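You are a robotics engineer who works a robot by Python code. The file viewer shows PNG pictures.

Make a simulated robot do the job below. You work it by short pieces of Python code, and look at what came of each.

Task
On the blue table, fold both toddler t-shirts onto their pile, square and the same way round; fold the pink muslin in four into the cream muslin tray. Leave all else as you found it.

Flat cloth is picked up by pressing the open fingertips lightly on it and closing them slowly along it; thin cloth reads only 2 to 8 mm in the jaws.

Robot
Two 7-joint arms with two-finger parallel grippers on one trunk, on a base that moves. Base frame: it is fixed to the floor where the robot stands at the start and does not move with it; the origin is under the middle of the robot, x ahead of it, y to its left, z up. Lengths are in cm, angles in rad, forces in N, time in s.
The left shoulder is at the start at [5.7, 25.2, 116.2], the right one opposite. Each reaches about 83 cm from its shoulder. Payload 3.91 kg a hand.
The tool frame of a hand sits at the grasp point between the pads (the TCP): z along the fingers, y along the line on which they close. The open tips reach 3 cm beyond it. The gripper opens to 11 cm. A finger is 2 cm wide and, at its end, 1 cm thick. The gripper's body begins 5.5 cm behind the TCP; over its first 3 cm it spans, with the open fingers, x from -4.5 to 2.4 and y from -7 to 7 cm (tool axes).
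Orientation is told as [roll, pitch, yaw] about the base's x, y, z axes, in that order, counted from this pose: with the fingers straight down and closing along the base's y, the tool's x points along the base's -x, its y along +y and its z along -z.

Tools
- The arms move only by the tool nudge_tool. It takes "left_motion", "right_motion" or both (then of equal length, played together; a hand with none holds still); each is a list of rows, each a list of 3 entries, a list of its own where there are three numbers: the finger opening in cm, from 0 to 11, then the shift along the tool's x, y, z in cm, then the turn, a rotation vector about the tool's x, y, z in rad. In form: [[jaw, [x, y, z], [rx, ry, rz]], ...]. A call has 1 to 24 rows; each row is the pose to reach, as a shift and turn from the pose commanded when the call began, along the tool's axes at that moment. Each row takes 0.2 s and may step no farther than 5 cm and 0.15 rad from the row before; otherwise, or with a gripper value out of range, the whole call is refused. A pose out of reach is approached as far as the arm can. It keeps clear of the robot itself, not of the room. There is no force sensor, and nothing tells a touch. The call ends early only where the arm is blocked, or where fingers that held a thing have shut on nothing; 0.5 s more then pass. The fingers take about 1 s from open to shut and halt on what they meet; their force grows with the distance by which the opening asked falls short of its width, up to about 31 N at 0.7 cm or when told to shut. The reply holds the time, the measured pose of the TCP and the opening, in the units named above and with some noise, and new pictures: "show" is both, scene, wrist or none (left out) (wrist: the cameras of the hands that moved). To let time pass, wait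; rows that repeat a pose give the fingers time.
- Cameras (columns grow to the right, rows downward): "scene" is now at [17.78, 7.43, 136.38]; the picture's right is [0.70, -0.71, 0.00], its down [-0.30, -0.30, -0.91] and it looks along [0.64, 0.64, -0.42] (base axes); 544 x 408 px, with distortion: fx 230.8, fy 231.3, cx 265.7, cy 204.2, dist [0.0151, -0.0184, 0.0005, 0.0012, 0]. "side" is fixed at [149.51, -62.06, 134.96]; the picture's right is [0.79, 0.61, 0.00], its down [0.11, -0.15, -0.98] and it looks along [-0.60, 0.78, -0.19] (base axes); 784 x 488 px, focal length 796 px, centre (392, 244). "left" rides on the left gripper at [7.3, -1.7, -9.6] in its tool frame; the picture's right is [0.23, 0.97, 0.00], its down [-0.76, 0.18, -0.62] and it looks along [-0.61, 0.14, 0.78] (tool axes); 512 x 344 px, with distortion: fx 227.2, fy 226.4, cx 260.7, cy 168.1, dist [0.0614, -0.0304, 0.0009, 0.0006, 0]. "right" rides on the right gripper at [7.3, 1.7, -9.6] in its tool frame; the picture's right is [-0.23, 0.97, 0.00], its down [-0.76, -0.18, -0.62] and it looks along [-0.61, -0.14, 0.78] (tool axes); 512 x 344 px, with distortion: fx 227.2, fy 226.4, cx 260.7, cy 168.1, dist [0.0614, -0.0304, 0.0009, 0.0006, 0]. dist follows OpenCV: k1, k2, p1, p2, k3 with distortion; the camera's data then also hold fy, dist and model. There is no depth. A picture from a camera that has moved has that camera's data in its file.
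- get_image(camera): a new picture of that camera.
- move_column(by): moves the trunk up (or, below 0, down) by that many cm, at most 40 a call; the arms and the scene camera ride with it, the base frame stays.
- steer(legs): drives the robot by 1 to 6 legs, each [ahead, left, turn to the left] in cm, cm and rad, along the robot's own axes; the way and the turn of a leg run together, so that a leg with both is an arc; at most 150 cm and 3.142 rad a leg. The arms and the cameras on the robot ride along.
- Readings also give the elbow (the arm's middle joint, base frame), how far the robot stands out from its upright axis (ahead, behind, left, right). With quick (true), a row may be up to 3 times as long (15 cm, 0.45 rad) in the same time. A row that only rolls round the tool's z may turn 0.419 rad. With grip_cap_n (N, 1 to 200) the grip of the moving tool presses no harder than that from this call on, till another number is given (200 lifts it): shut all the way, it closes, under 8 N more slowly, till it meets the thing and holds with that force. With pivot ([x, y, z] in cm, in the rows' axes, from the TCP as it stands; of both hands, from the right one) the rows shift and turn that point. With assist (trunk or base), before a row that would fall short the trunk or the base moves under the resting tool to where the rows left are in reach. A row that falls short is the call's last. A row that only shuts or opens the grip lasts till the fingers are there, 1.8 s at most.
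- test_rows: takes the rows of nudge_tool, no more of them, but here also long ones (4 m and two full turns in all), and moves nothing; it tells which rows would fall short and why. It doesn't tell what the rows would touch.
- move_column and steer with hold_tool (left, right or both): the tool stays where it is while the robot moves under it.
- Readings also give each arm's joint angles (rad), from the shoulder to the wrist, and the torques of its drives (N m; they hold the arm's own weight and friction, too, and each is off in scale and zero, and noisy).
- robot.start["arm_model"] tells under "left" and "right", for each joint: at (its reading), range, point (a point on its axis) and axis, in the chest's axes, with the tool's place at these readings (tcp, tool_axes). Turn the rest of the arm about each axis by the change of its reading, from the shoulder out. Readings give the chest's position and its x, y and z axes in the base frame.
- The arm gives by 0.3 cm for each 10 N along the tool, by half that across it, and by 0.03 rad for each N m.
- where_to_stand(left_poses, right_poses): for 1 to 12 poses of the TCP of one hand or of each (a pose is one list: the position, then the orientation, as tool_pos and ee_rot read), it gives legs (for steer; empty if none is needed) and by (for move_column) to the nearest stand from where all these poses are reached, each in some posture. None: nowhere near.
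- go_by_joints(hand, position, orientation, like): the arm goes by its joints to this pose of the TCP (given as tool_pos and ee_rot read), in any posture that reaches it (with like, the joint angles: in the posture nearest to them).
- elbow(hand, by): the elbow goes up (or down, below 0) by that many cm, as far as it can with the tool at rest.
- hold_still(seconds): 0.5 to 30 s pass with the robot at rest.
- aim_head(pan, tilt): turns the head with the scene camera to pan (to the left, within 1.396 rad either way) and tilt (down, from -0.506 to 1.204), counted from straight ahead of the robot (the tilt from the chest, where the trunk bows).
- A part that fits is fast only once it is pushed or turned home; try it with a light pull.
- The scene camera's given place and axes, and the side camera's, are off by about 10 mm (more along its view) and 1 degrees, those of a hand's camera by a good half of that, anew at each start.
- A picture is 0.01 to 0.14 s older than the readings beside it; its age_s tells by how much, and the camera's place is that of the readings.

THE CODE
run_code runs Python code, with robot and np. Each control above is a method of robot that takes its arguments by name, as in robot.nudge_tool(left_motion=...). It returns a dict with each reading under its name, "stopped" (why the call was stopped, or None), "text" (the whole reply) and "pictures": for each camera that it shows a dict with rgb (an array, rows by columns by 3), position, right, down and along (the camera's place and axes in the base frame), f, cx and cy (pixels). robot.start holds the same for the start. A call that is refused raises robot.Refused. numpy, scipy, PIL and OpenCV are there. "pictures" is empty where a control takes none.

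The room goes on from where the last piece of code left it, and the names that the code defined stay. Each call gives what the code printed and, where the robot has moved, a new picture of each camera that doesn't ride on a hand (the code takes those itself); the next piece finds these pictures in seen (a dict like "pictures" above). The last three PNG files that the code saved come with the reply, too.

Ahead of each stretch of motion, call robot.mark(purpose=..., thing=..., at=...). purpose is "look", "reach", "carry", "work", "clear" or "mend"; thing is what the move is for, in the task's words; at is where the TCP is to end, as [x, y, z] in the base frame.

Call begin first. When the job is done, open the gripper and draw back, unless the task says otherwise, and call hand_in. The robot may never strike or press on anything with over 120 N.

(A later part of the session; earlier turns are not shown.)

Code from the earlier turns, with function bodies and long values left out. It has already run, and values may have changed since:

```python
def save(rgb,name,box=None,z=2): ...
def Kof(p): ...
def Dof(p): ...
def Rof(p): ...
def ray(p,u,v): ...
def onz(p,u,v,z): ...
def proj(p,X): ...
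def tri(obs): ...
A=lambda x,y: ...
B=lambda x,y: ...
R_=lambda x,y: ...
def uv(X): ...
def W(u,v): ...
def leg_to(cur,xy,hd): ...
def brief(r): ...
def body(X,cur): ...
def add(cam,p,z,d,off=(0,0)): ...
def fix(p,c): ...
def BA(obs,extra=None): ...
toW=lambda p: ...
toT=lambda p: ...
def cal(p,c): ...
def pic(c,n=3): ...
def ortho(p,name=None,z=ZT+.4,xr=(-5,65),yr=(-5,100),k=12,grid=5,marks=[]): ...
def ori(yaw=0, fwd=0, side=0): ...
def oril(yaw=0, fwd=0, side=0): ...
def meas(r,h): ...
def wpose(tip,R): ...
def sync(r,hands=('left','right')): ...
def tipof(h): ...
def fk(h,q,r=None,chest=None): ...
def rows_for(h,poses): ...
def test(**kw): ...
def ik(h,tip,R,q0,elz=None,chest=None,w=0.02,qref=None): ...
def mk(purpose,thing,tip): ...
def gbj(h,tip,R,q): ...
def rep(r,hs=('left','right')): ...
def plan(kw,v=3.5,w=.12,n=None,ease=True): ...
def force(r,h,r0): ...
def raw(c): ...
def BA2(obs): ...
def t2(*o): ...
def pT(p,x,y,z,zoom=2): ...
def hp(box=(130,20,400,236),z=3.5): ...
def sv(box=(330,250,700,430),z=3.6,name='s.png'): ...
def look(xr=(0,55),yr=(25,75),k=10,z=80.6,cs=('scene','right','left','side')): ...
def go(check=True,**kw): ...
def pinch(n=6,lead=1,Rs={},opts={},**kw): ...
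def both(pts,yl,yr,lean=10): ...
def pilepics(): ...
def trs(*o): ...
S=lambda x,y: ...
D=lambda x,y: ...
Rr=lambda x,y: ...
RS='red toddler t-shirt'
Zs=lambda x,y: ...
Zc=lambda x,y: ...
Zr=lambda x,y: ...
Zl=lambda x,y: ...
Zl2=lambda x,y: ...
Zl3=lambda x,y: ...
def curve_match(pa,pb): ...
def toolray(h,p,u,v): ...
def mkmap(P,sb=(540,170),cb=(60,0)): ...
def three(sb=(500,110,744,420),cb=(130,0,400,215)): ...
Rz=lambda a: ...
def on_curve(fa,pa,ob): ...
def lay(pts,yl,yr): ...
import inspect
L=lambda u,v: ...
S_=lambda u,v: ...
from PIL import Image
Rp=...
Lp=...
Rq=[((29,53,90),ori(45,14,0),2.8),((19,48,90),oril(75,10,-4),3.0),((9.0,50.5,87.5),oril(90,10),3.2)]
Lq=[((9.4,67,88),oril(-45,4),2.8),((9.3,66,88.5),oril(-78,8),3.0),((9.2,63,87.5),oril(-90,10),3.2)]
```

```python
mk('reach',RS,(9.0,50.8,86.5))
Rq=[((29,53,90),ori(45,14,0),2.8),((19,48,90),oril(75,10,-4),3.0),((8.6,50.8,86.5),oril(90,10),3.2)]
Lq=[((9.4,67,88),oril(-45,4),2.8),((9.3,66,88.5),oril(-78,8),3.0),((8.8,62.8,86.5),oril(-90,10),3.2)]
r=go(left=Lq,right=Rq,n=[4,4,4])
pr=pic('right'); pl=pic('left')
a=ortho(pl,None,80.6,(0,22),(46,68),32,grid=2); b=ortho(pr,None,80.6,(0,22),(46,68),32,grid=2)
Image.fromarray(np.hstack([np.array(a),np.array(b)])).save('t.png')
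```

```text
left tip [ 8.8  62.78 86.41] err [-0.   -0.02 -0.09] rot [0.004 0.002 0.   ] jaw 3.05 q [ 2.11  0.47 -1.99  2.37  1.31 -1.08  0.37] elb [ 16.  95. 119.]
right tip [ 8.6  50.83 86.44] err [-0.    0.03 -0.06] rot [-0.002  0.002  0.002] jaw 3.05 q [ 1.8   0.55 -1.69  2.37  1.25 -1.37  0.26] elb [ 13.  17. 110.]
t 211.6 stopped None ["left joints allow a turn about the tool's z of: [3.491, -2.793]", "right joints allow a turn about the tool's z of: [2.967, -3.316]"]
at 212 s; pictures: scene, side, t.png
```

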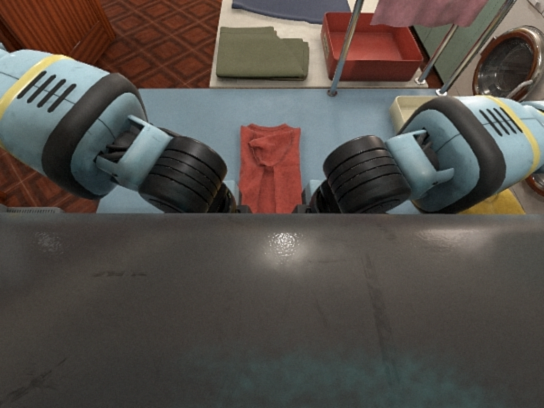

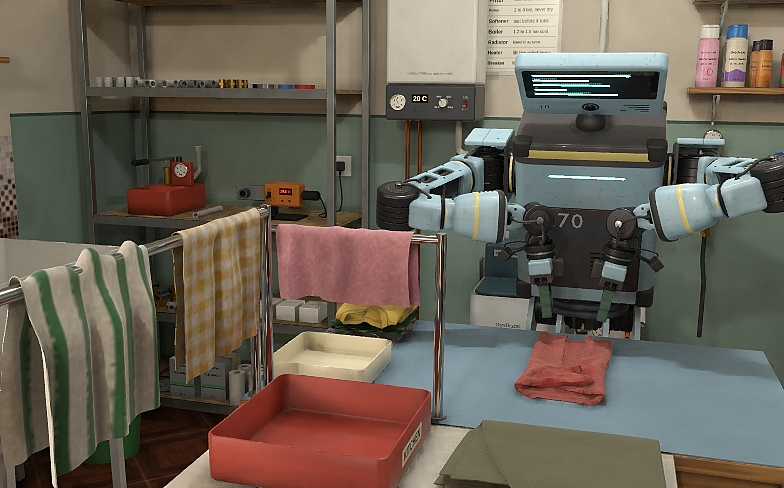

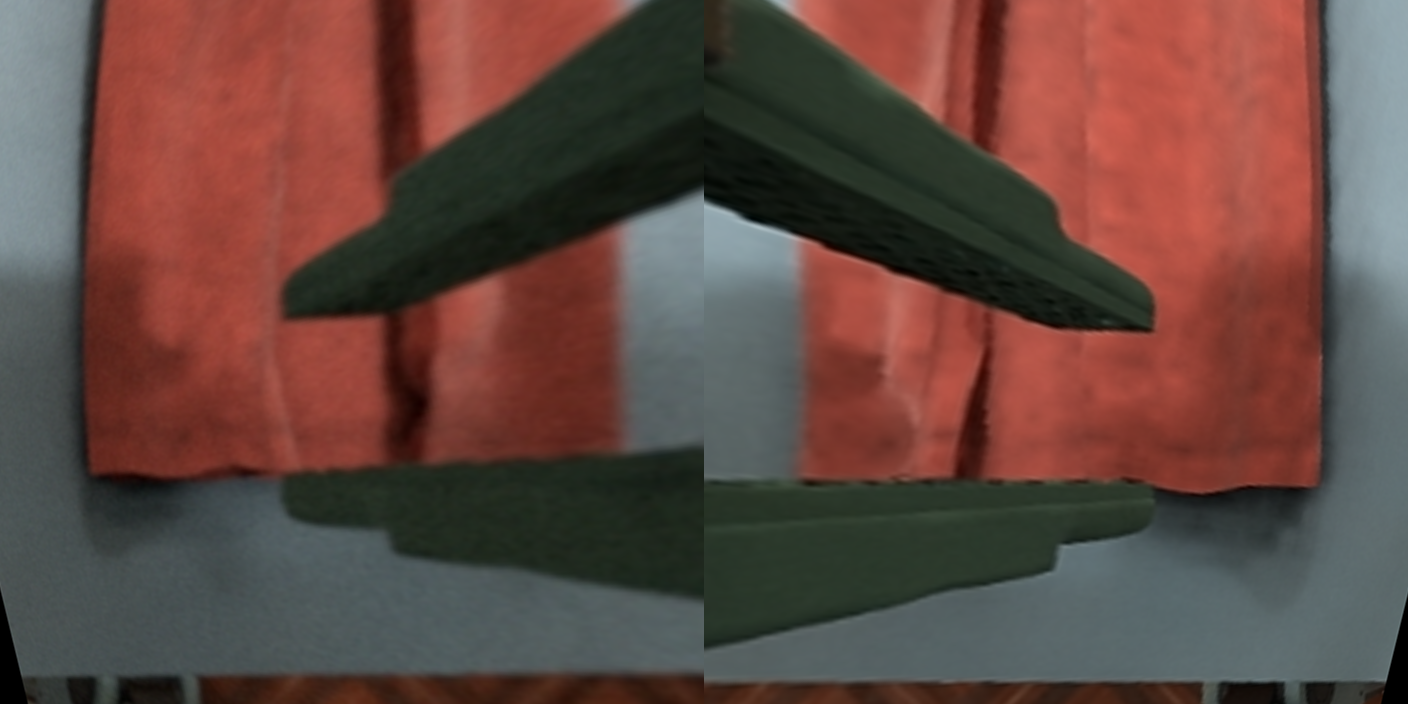

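```python
def both2(pts,yl,yr,dx=0.45,lean=10):
    # pts: (x,z,a,jaw,dy): a>0 points fingers forward
    Lw=[((p[0]+dx,yl+p[4],p[1]),oril(-90,lean,p[2]),p[3]) for p in pts]
    Rw=[((p[0],yr+p[4],p[1]),oril(90,lean,-p[2]),p[3]) for p in pts]
    return dict(left=Lw,right=Rw)
print(both([(20,90,-14,0)],60,50)['left'][0][1] if isinstance(both([(20,90,-14,0)],60,50),dict) else both([(20,90,-14,0)],60,50))
print(oril(-90,10,-14))
pts=[(8.05,80.2,0,3.2,0),(10.6,84.5,0,0,0),(13.8,89,-2,0,0),(17.3,93.3,-4,0,-0.1),(31.5,92.5,-10,0,-0.5),(37.7,88,-13,0,-0.7),(40.2,83.6,-14,0,-0.8),(44.2,83.2,0,1.8,-0.8)]
r=go(dry=True,**both2(pts,62.7,51.2))
```

```text
[[-0.042  0.97  -0.238]
 [ 0.985  0.    -0.174]
 [-0.168 -0.242 -0.956]]
[[-0.042  0.97  -0.238]
 [ 0.985  0.    -0.174]
 [-0.168 -0.242 -0.956]]
18 rows: every row is in reach
at 212 s; pictures: scene, side
```

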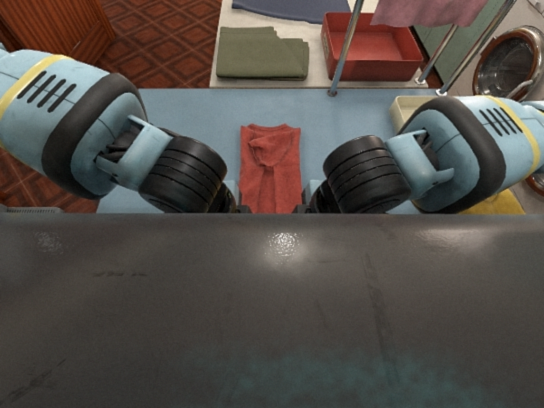

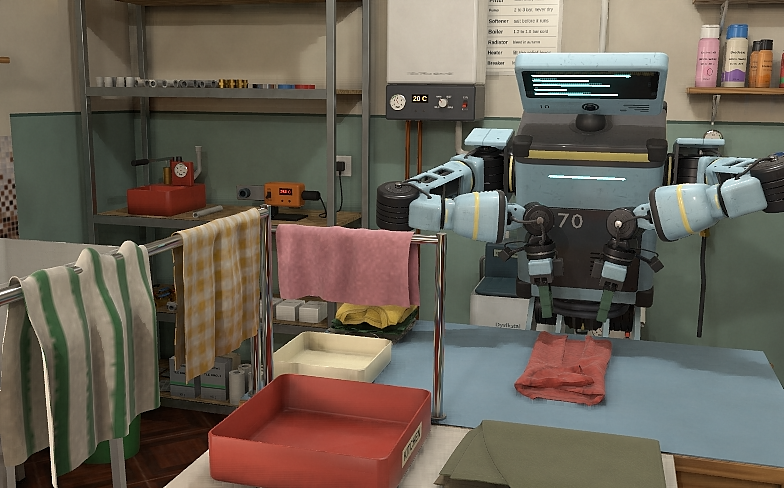

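```python
mk('reach',RS,(9.35,51.2,80.2))
r=go(n=[2,3],**both2([(8.05,82.8,0,3.2,0),(8.05,80.2,0,3.2,0)],62.7,51.2))
hp()
```

```text
left tip [ 8.54 62.74 80.45] err [0.04 0.04 0.25] rot [-0.001 -0.002  0.001] jaw 3.05 q [ 1.97  0.45 -2.08  2.3   1.12 -1.05  0.4 ] elb [ 16.  94. 114.]
right tip [ 8.   51.22 80.56] err [-0.05  0.02  0.36] rot [-0.002 -0.002  0.001] jaw 3.02 q [ 1.68  0.53 -1.78  2.3   1.07 -1.32  0.25] elb [ 13.  17. 106.]
t 212.8 stopped None ["left joints allow a turn about the tool's z of: [3.84, -3.316]", "right joints allow a turn about the tool's z of: [3.316, -3.84]"]
at 213 s; pictures: scene, side, h.png
```

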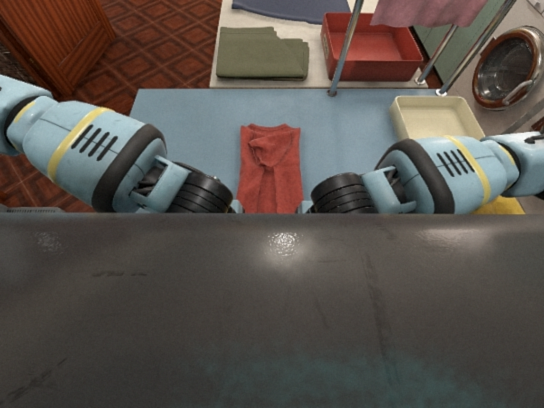

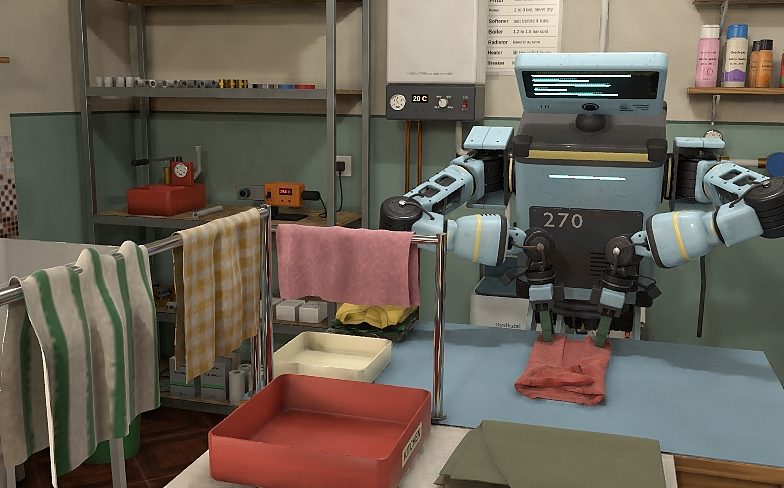

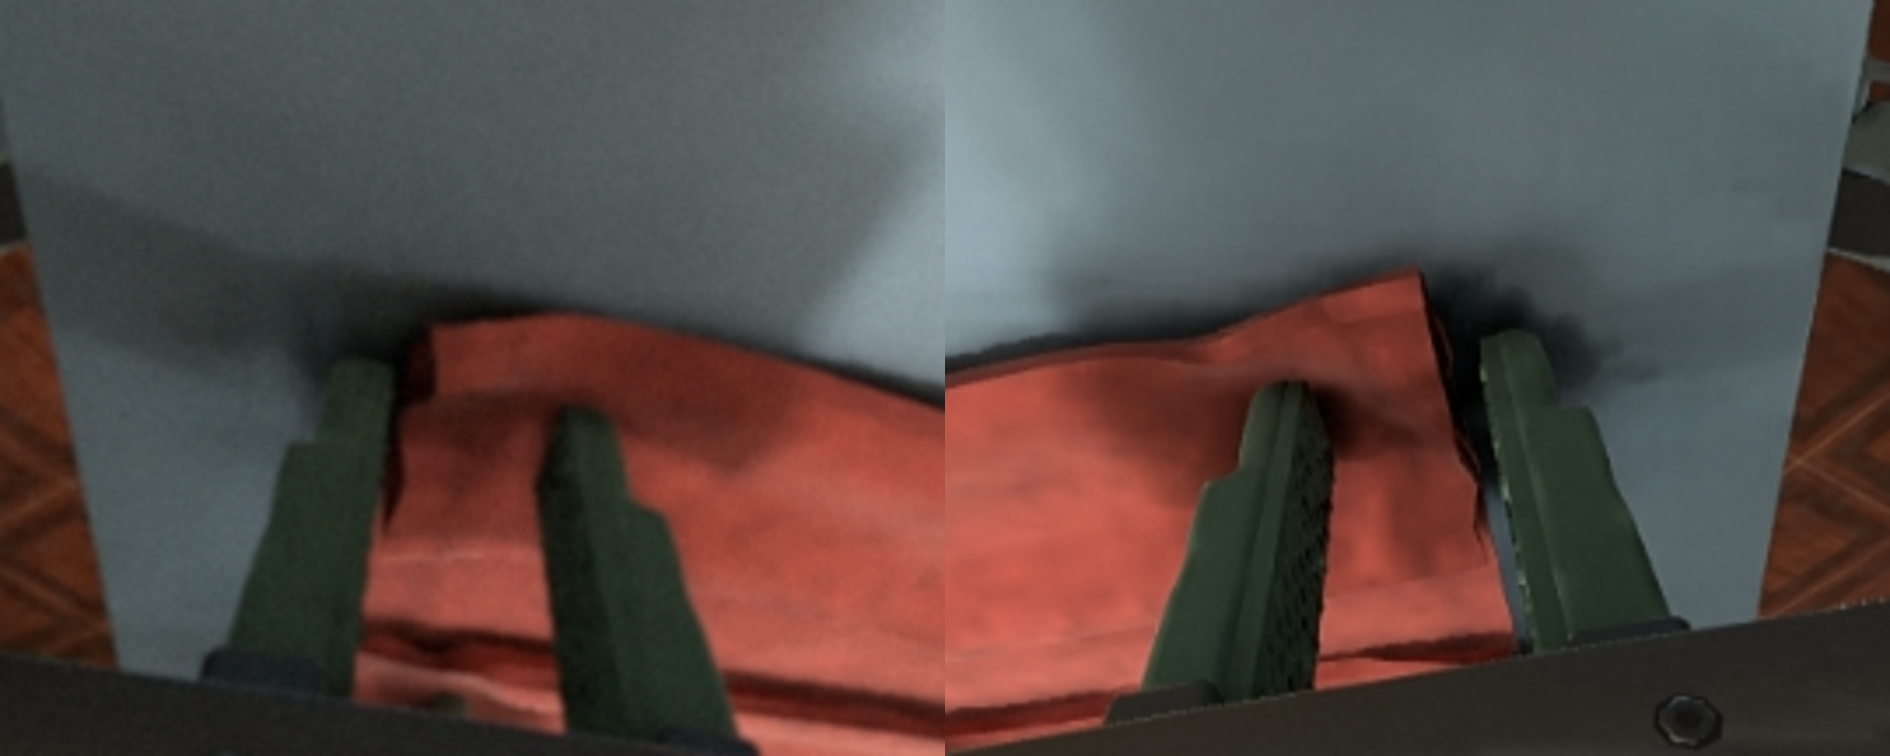

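```python
r=pinch(n=7,left=(9.75,62.7,80.15),right=(9.3,51.2,80.2))
hp()
```

```text
left tip [ 9.65 62.67 80.46] err [-0.1  -0.03  0.31] rot [-0.005 -0.002 -0.001] jaw 0.5 q [ 1.99  0.45 -2.09  2.27  1.15 -1.02  0.36] elb [ 16.  94. 115.]
right tip [ 9.16 51.29 80.58] err [-0.14  0.09  0.38] rot [0.    0.    0.004] jaw 0.42 q [ 1.68  0.54 -1.78  2.27  1.1  -1.31  0.2 ] elb [ 13.  17. 106.]
t 214.7 stopped None ["left joints allow a turn about the tool's z of: [3.84, -3.316]", "right joints allow a turn about the tool's z of: [3.316, -3.84]"]
at 215 s; pictures: scene, side, h.png
```

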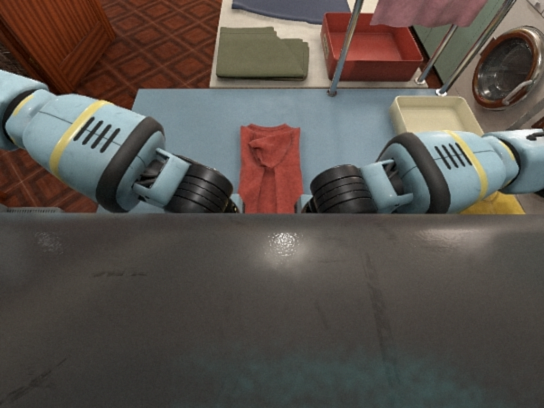

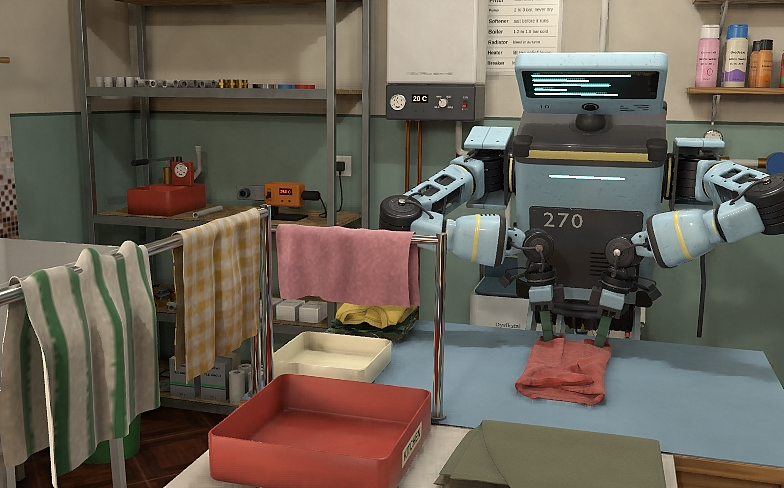

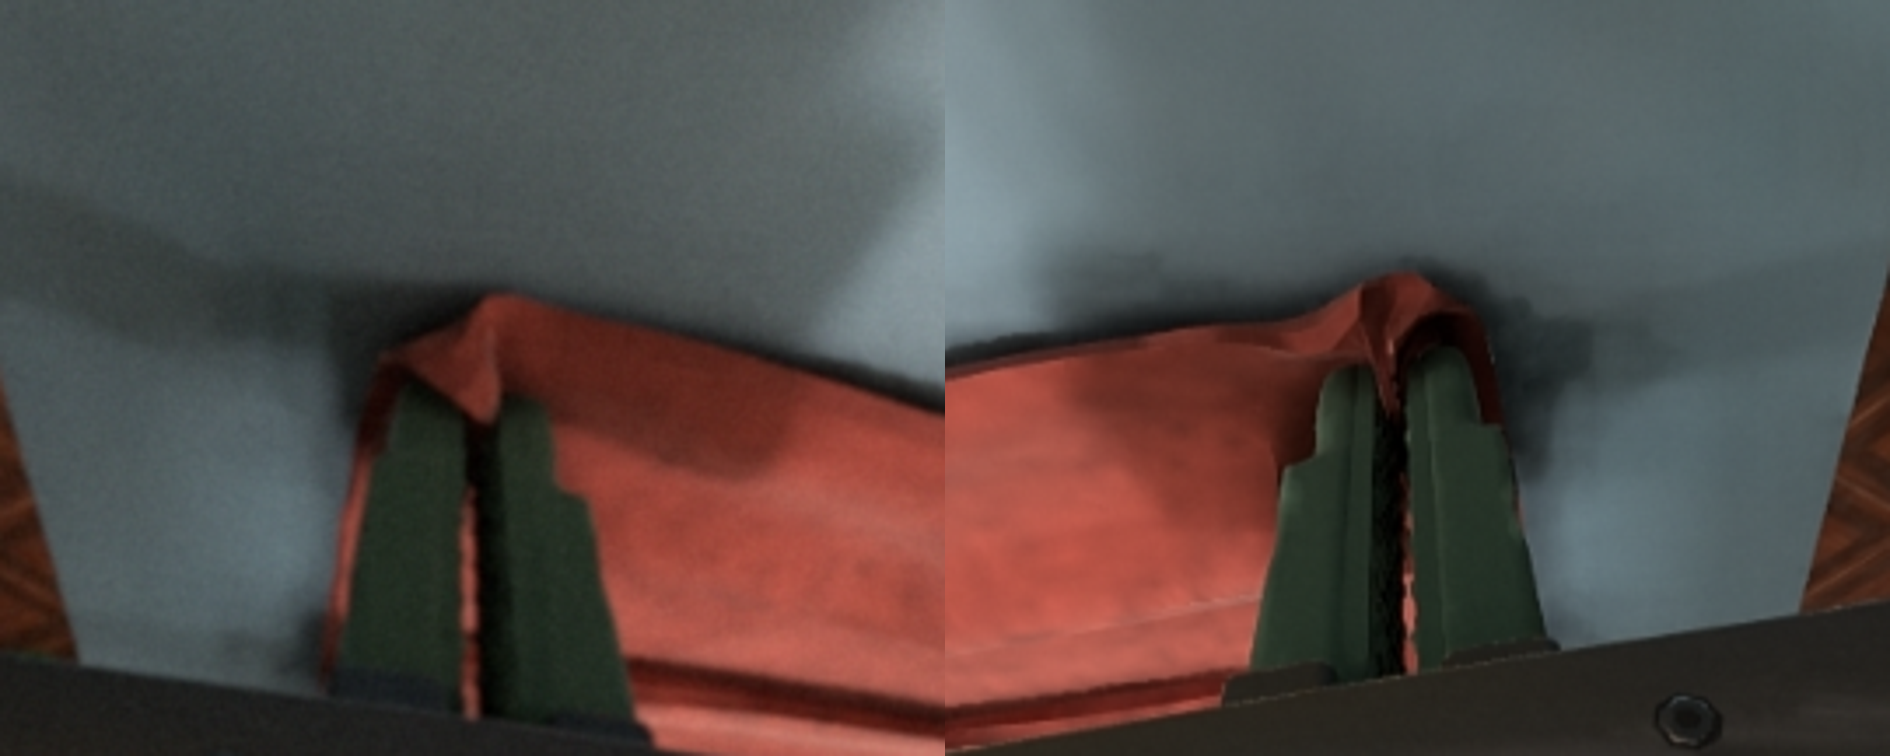

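```python
mk('work',RS,(40.2,50.4,83.6))
r=go(n=[3,2,2],**both2([(10.6,84.5,0,0,0),(13.8,89,-2,0,0),(17.3,93.0,-4,0,-0.1)],62.7,51.2))
sv((470,260,680,430),5); hp()
```

```text
left tip [17.87 62.64 92.99] err [ 0.12  0.04 -0.01] rot [-0.003  0.003 -0.002] jaw 0.45 q [ 2.21  0.53 -1.86  2.07  1.74 -1.15 -0.08] elb [ 15.  96. 122.]
right tip [17.34 51.15 93.05] err [0.04 0.05 0.05] rot [0.004 0.002 0.   ] jaw 0.34 q [ 1.92  0.55 -1.54  2.07  1.6  -1.42 -0.06] elb [ 14.  17. 114.]
t 216.8 stopped None ["left joints allow a turn about the tool's z of: [2.967, -3.665]", "right joints allow a turn about the tool's z of: [2.967, -2.793]"]
at 217 s; pictures: scene, side, s.png, h.png
```

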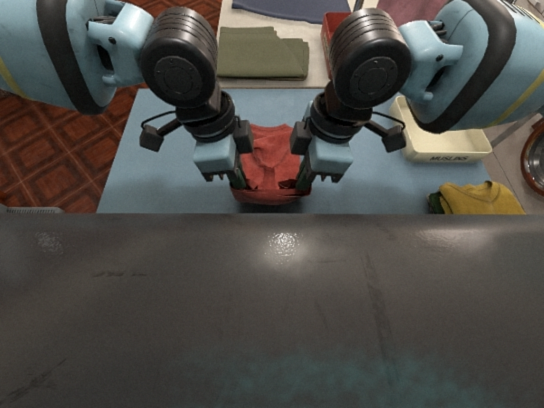

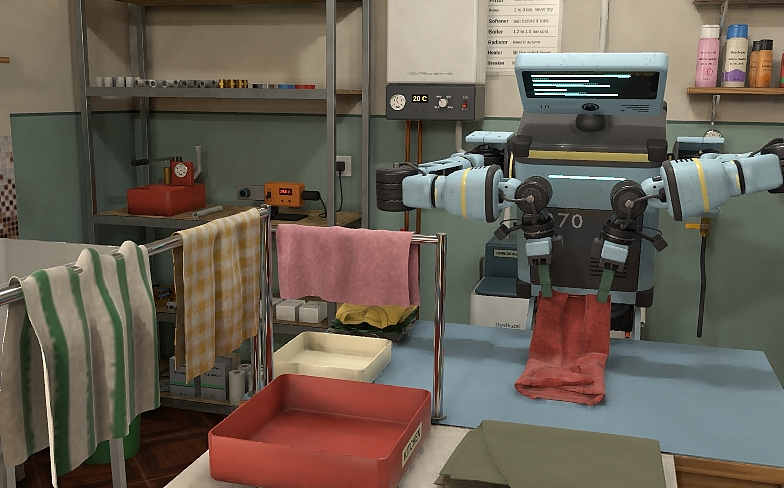

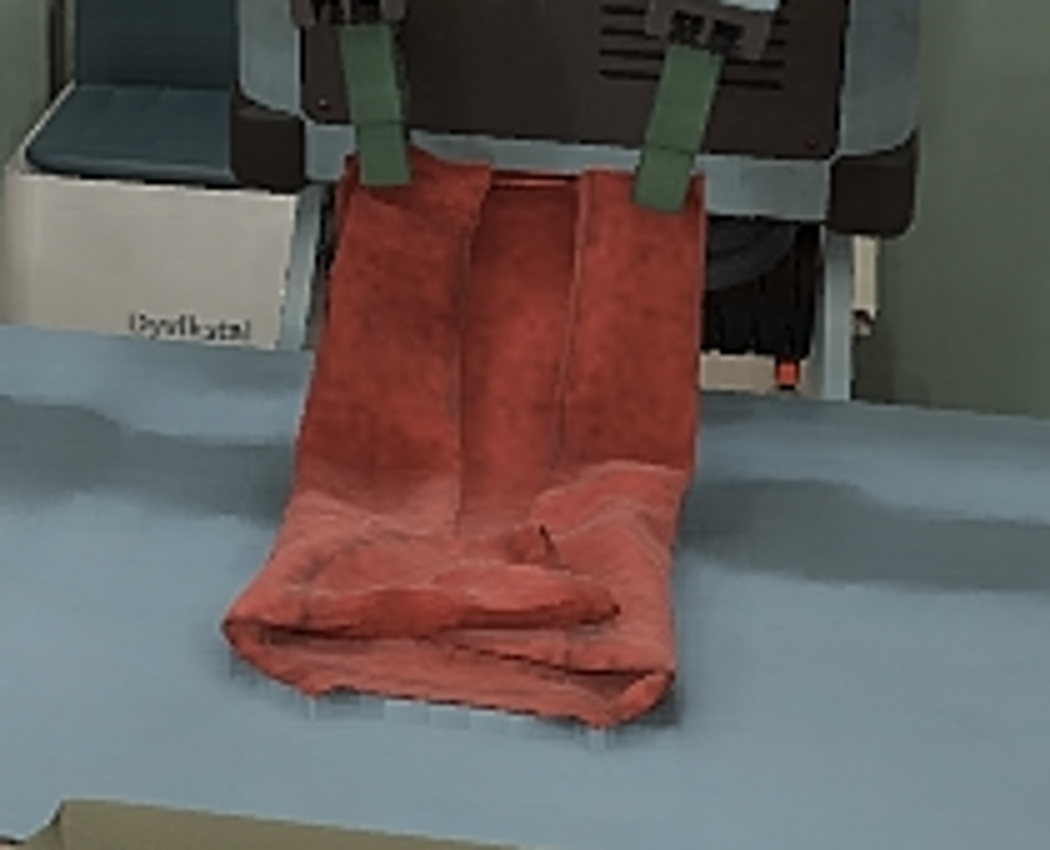

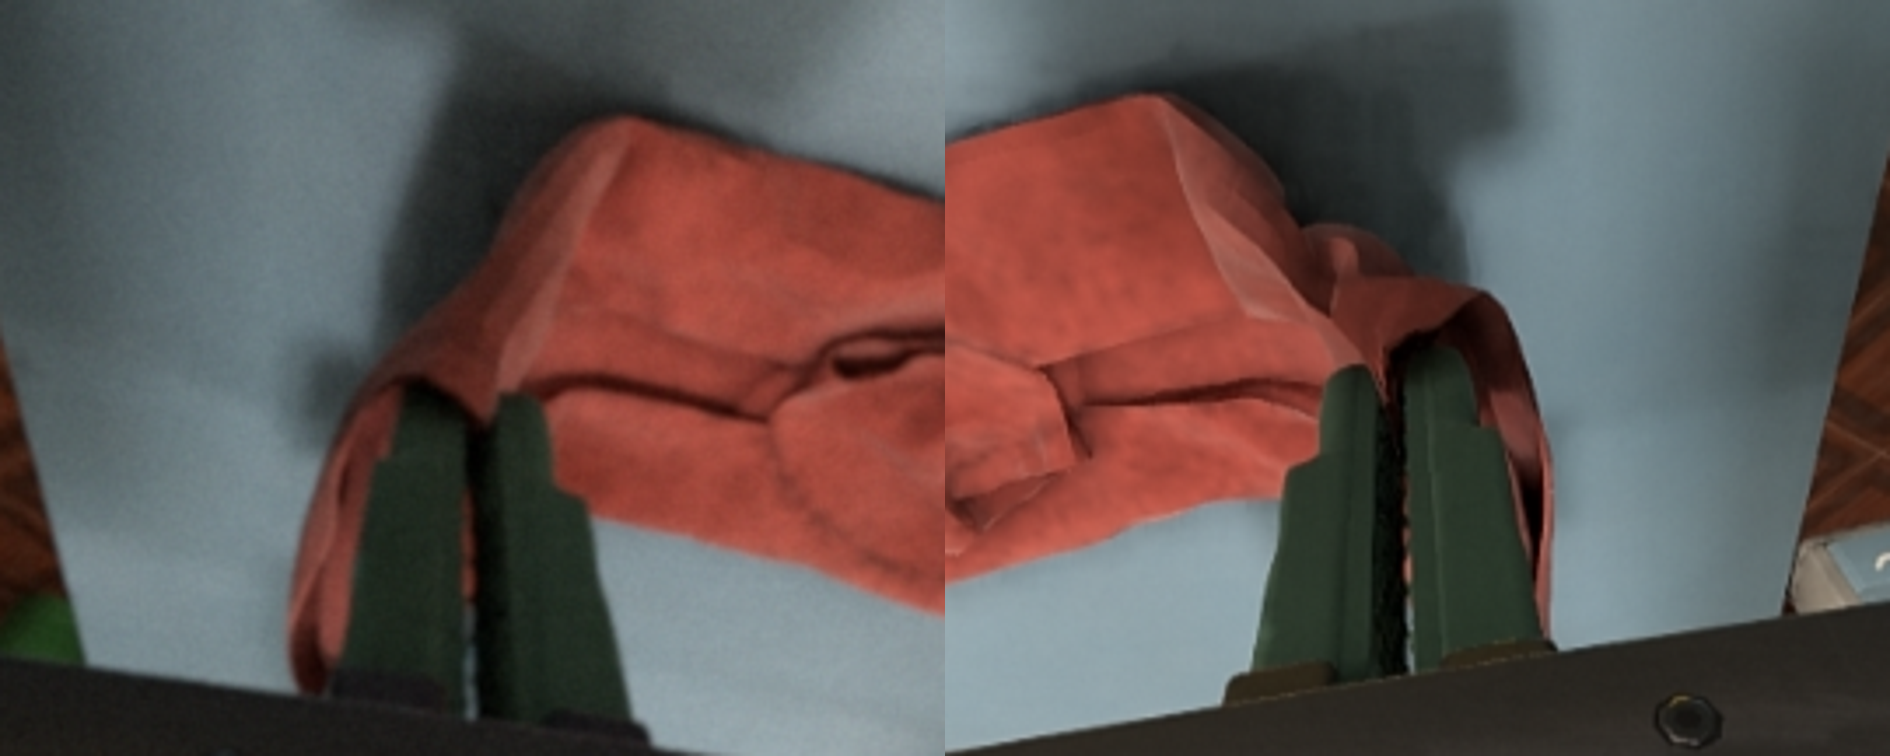

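```python
r=go(n=[2,2,3,3],**both2([(24.5,94.0,-7,0,-0.3),(31.5,92.5,-10,0,-0.5),(37.5,88,-13,0,-0.7),(40.0,83.9,-14,0,-0.8)],62.7,51.2))
sv((470,280,680,430),5); look((10,55),(35,80),14,81.5)
```

```text
left tip [40.52 61.88 83.83] err [ 0.07 -0.02 -0.07] rot [-0.001  0.    -0.001] jaw 0.45 q [ 1.85 -0.07 -1.77  0.38  1.96 -1.51 -1.12] elb [ 17.  77. 111.]
right tip [40.02 50.38 83.84] err [ 0.02 -0.02 -0.06] rot [ 0.002  0.003 -0.001] jaw 0.34 q [ 1.8  -0.02 -1.53  0.47  1.72 -1.56 -1.09] elb [ 17.  35. 110.]
t 219.7 stopped None ["left joints allow a turn about the tool's z of: [1.92, -4.189]", "right joints allow a turn about the tool's z of: [4.014, -1.92]"]
at 220 s; pictures: scene, side, s.png, t.png
```

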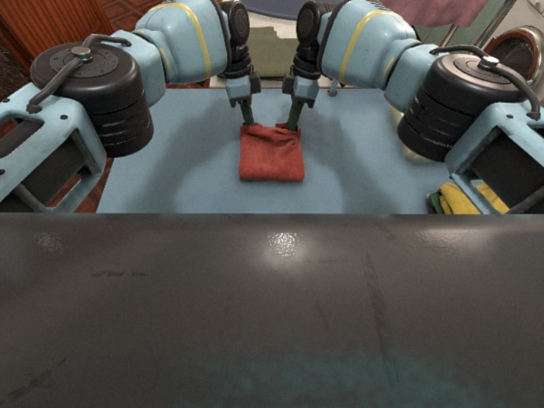

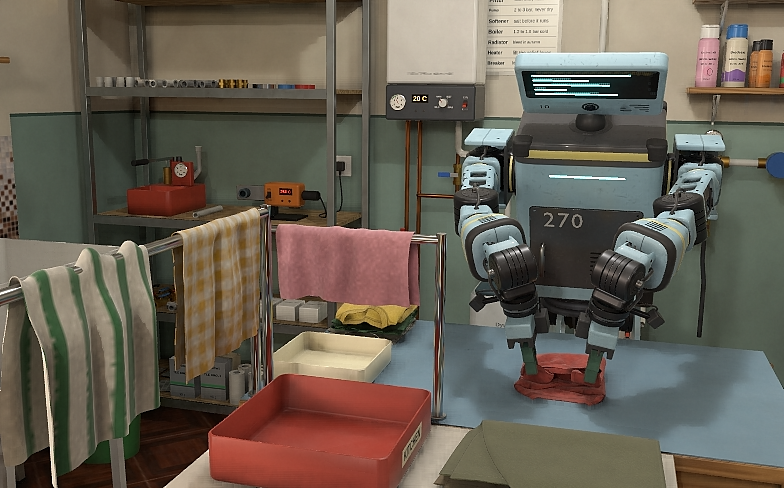

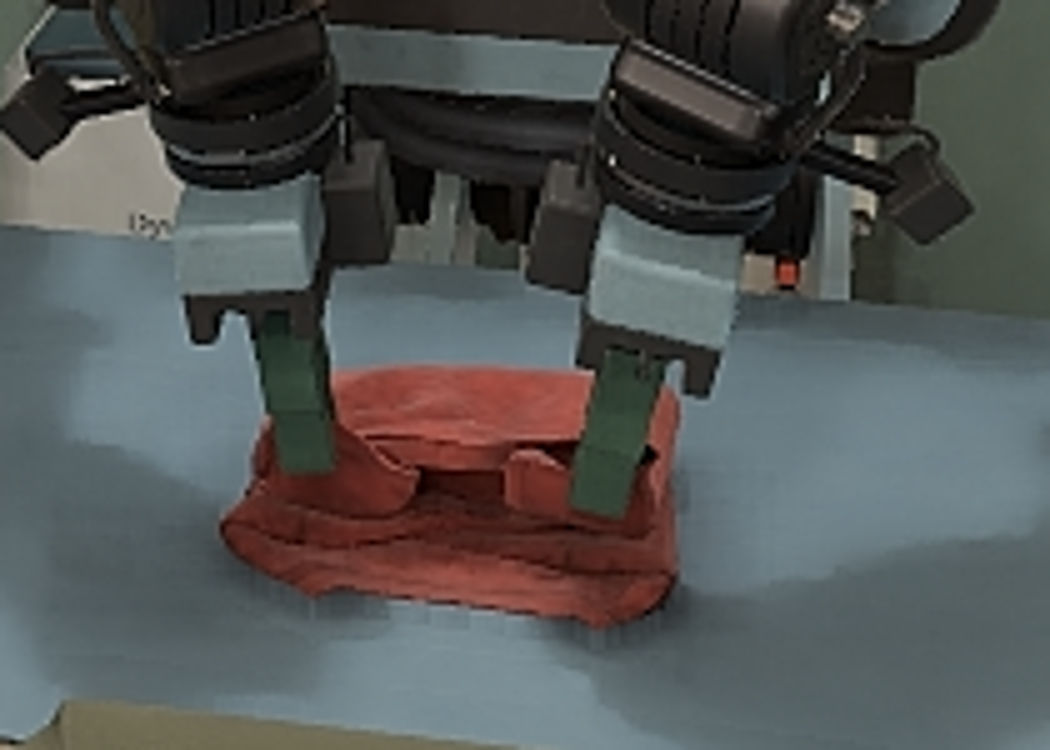

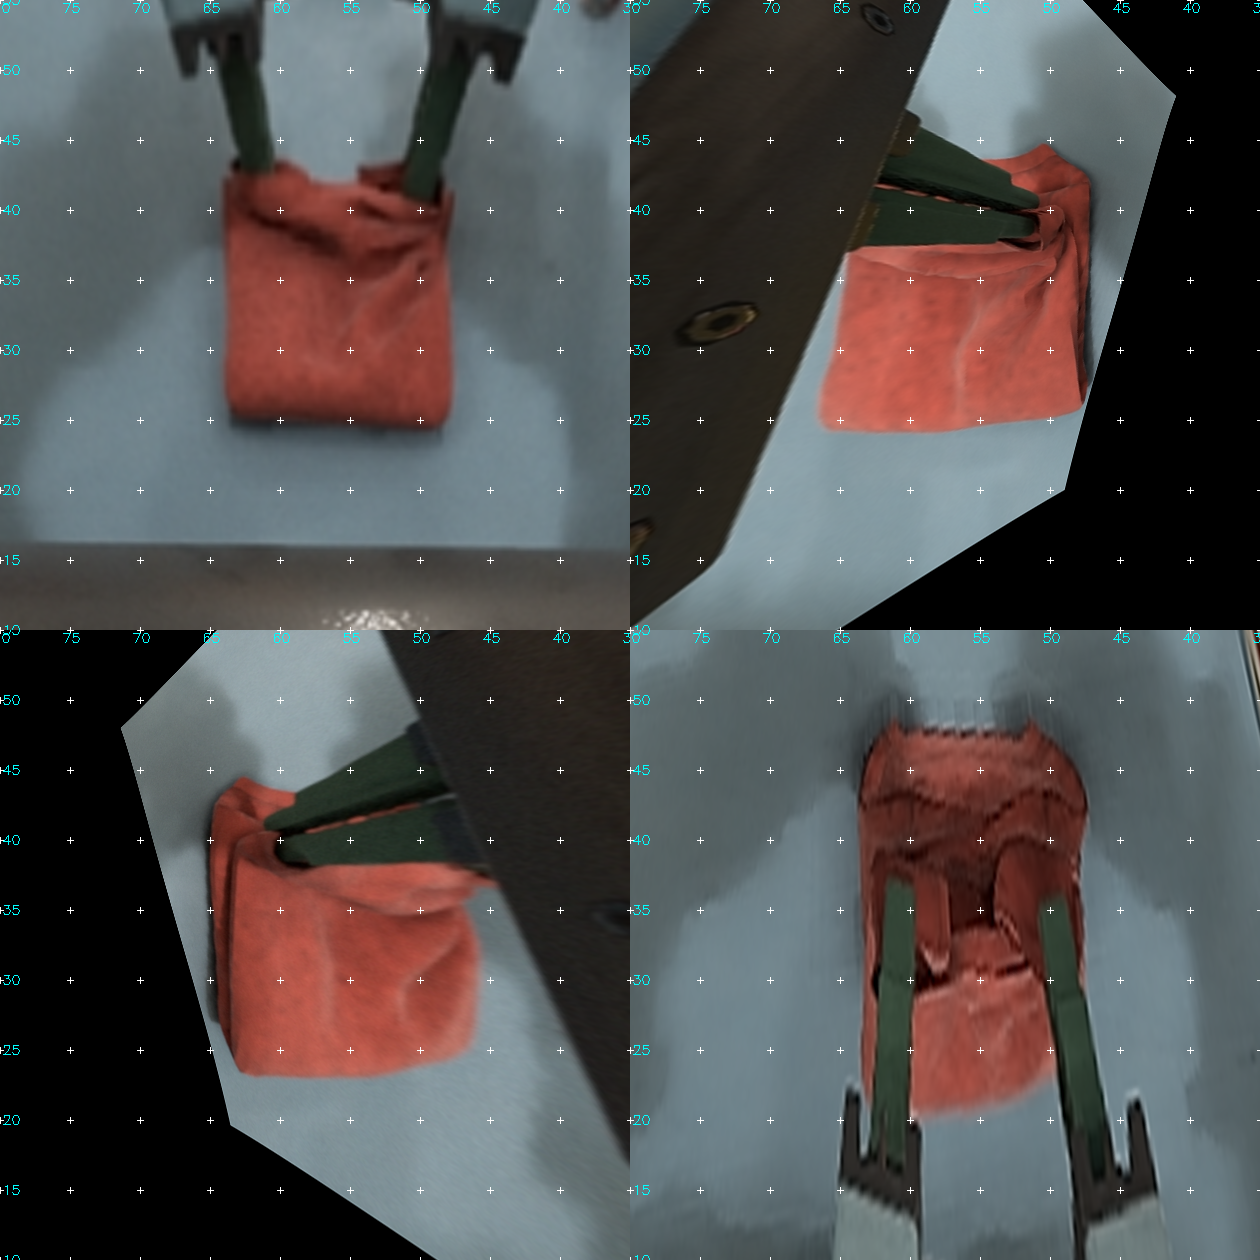

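```python
rel=both2([(40.3,83.7,-12,1.8,-0.8),(42.3,83.2,-5,1.8,-0.8),(44.2,83.1,2,1.8,-0.8),(44.0,87.5,8,2.0,-0.8)],62.7,51.2)
Lq=[((36,67,94),oril(-90,8,14),2.6),((22,74,99),oril(-90,4,20),3.2)]
Rq=[((36,52,90),oril(90,5,-8),3.6),((26.8,55.6,88),oril(90,0,-8),5.2)]
go(left=rel['left']+Lq,right=rel['right']+Rq,n=[2,2,2,3,3,4],dry=True)
mk('clear',RS,(44.0,50.4,87.5))
r=go(n=[2,2,2,3],quiet=True,**rel)
mk('reach',RS,(26.8,55.6,88))
r=go(left=Lq,right=Rq,n=[3,5])
sv((470,300,680,430),6); look((10,55),(35,80),14,82)
```

```text
17 rows: every row is in reach
left tip [22.09 74.03 98.96] err [ 0.09  0.03 -0.04] rot [ 0.001  0.001 -0.001] jaw 3.14 q [ 2.53  0.82 -2.04  2.34  1.43 -1.18 -0.04] elb [  7. 104. 128.]
right tip [26.82 55.61 87.89] err [ 0.02  0.01 -0.11] rot [-0.002 -0.    -0.   ] jaw 5.04 q [ 1.96  0.26 -1.73  1.71  1.38 -1.4  -0.09] elb [ 17.  26. 115.]
t 224.9 stopped None ["left joints allow a turn about the tool's z of: [2.967, -2.967]", "right joints allow a turn about the tool's z of: [3.142, -2.793]"]
at 225 s; pictures: scene, side, s.png, t.png
```

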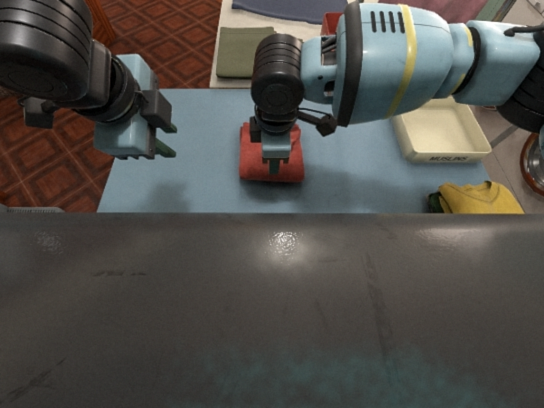

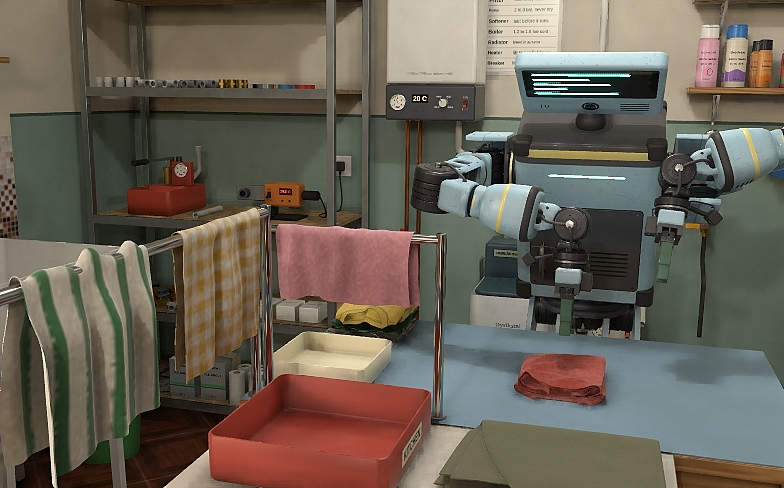

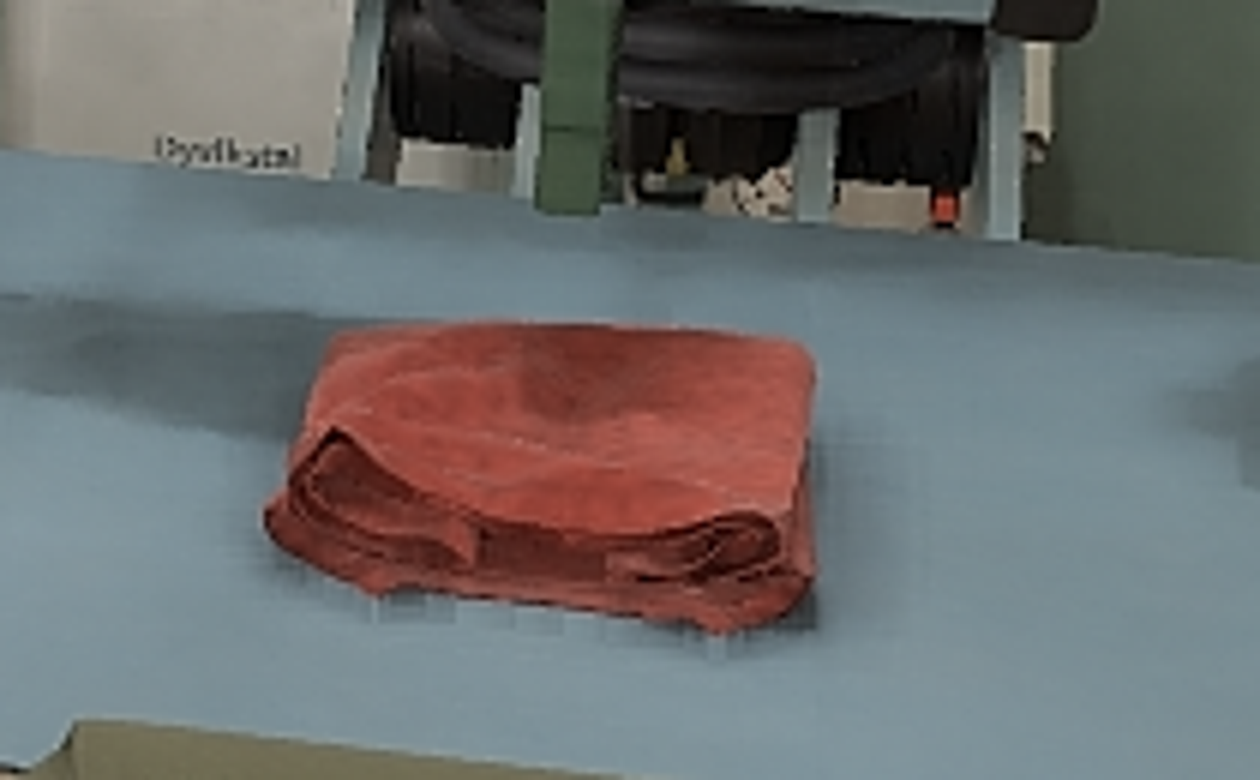

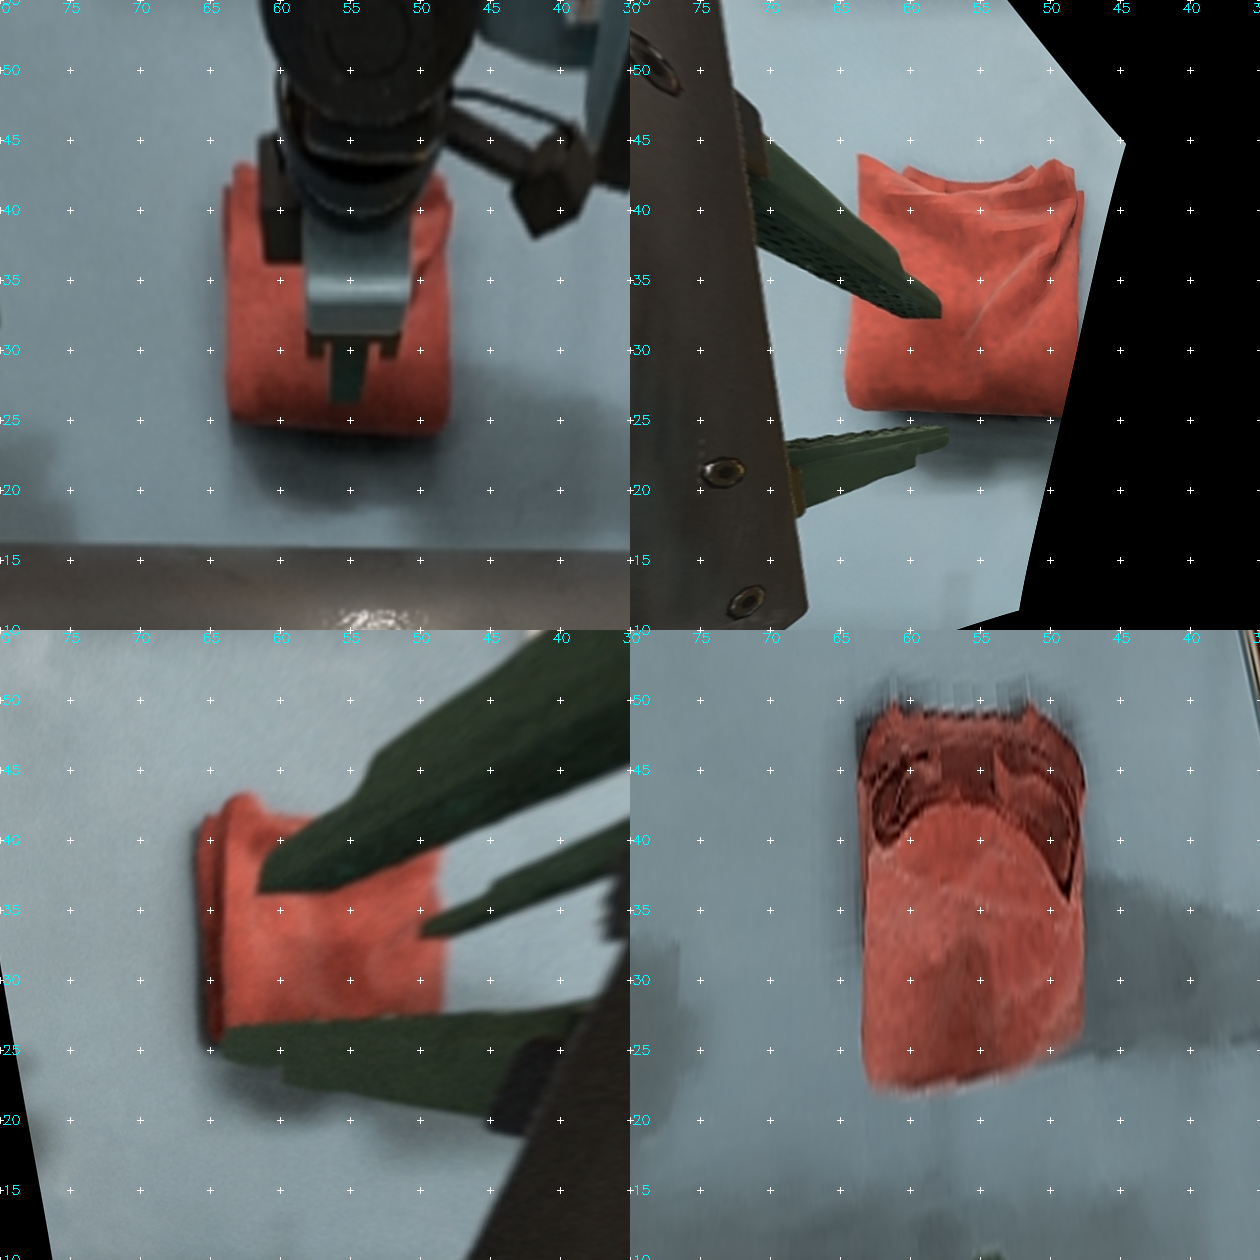

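```python
dz=2.4
Rg=[((27.4,55.8,80.35),oril(88,0,-8),5.2),((29.1,55.8,80.35),oril(88,0,-8),0),((30.5,55.8,86),oril(88,0,-6),0),((35,55.8,94),oril(88,0,-3),0),((39,55.8,101),oril(88,0,0),0)]
Rc=[((34,44,105),oril(45,0,0),0),((27,28,106),oril(-20,0,6),0),((20,12,106),oril(-90,0,18),0)]
Rl=[((x,11.4,z+dz),oril(-90,0,a),0) for x,z,a in [(24,101,21),(23.3,97.6,24),(17.5,95.9,29),(12,93.5,33),(8.5,89.8,37),(7.2,86.6,40),(6.6,85.5,40),(3.5,85.8,28),(0.3,86.3,16),(0.5,90,10)]]
import traceback
for nm,W in [('a',Rg),('b',Rg[-1:]+Rc),('c',Rc[-1:]+Rl)]:
    try: go(right=W,dry=True,n=[1]*len(W))
    except Exception as e: print(nm,e)
print(meas.keys() if isinstance(meas,dict) else meas)
```

```text
12 rows: every row is in reach
35 rows: every row is in reach
c no plan
<function meas at 0x7fed4b1709a0>
at 225 s; pictures: scene, side
```

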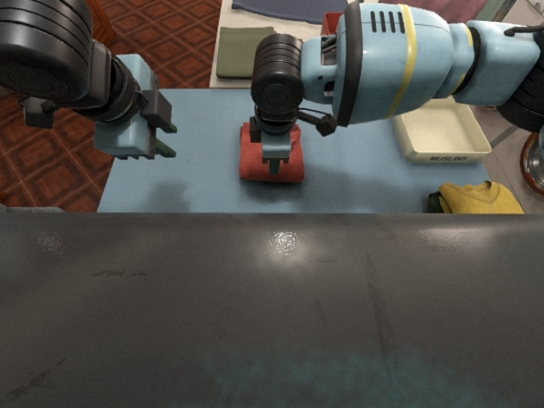

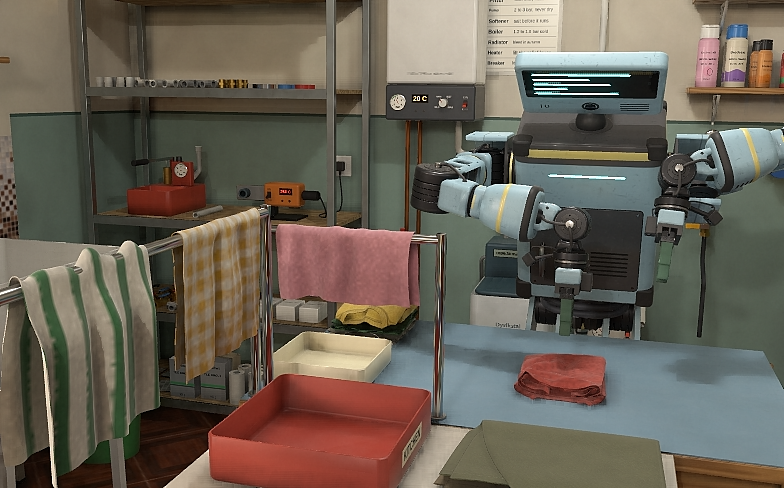

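```python
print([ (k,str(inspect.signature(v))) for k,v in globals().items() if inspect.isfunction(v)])
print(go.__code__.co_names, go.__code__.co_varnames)
for j in robot.start['arm_model']['right']['joints'] if 'joints' in robot.start['arm_model']['right'] else []: print(j['range'])
print(robot.start['arm_model']['right'].keys())
```

```text
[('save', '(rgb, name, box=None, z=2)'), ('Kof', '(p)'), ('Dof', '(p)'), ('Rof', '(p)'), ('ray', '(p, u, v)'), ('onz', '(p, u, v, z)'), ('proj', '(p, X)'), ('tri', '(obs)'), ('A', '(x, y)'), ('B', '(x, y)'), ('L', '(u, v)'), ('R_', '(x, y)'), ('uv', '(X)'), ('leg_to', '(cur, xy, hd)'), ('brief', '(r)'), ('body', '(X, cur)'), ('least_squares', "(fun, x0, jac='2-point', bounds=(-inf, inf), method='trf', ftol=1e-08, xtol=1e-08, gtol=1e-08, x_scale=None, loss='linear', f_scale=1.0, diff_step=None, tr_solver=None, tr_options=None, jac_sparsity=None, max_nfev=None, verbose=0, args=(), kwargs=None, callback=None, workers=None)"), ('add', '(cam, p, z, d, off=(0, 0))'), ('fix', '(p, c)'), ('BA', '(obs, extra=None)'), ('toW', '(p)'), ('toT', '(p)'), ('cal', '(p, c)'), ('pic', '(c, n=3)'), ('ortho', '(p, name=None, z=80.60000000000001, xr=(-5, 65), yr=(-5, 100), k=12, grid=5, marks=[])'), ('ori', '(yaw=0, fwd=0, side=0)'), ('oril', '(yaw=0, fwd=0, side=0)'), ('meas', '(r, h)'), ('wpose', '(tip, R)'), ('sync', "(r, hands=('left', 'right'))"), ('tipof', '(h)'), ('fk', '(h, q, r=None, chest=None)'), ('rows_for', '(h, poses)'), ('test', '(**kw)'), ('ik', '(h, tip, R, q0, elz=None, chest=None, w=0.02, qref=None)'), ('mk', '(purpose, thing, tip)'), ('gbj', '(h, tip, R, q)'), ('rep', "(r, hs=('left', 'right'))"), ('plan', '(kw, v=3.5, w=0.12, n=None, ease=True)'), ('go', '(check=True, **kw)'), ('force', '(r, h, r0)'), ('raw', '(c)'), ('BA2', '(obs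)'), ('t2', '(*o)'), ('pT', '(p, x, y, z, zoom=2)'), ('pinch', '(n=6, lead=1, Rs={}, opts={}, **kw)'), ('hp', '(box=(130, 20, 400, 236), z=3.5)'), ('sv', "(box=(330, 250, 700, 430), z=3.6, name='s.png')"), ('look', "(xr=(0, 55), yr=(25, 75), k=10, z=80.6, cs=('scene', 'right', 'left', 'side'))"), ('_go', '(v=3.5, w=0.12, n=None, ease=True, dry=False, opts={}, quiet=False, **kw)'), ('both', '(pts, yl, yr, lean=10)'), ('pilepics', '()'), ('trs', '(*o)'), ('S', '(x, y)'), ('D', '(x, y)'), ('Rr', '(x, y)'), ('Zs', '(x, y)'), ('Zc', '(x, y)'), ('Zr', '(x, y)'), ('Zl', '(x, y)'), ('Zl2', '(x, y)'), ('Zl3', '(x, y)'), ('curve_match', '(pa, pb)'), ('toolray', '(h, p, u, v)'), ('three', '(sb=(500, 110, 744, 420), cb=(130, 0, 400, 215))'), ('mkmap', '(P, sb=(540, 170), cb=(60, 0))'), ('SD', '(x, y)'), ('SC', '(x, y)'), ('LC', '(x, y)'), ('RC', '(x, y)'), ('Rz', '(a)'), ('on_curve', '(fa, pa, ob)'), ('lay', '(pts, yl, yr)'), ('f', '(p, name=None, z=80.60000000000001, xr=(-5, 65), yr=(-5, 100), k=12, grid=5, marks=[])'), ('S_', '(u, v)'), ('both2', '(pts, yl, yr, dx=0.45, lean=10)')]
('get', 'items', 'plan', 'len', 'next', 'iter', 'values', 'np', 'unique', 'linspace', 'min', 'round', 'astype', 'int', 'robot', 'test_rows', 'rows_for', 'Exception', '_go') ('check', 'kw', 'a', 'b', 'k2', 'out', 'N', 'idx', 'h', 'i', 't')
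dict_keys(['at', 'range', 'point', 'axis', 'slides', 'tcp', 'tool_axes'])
at 225 s; pictures: none, as the robot has not moved
```

```python
print(np.round(robot.start['arm_model']['right']['range'],2).tolist())
o=plan(dict(right=Rg[:1]))
print(type(o), o.keys() if isinstance(o,dict) else len(o), o['right'][0] if isinstance(o,dict) else o[0])
try:
    go(right=Rg+Rc+Rl,dry=True)
except Exception as e: print(e)
```

```text
[[-1.15, 2.97], [-0.4, 2.57], [-2.57, 2.57], [0.03, 2.51], [-2.86, 2.86], [-2.01, 2.01], [-3.0, 3.0]]
<class 'dict'> dict_keys(['right']) (array([26.482, 55.636, 89.696]), array([[-0.006, -0.99 ,  0.139],
       [-1.   ,  0.006, -0.001],
       [ 0.   , -0.139, -0.99 ]]), np.float64(5.2))
52 rows: right hand would fall short: row 21, 22, 23, 24 (row 21: joint 4 at its end (1 is at the shoulder); short by 2.8 cm and 0.035 rad; the last pose is in reach with the trunk moved by 5.0 cm; with assist the robot looks for a place from which the rows are in reach)
at 225 s; pictures: scene, side
```

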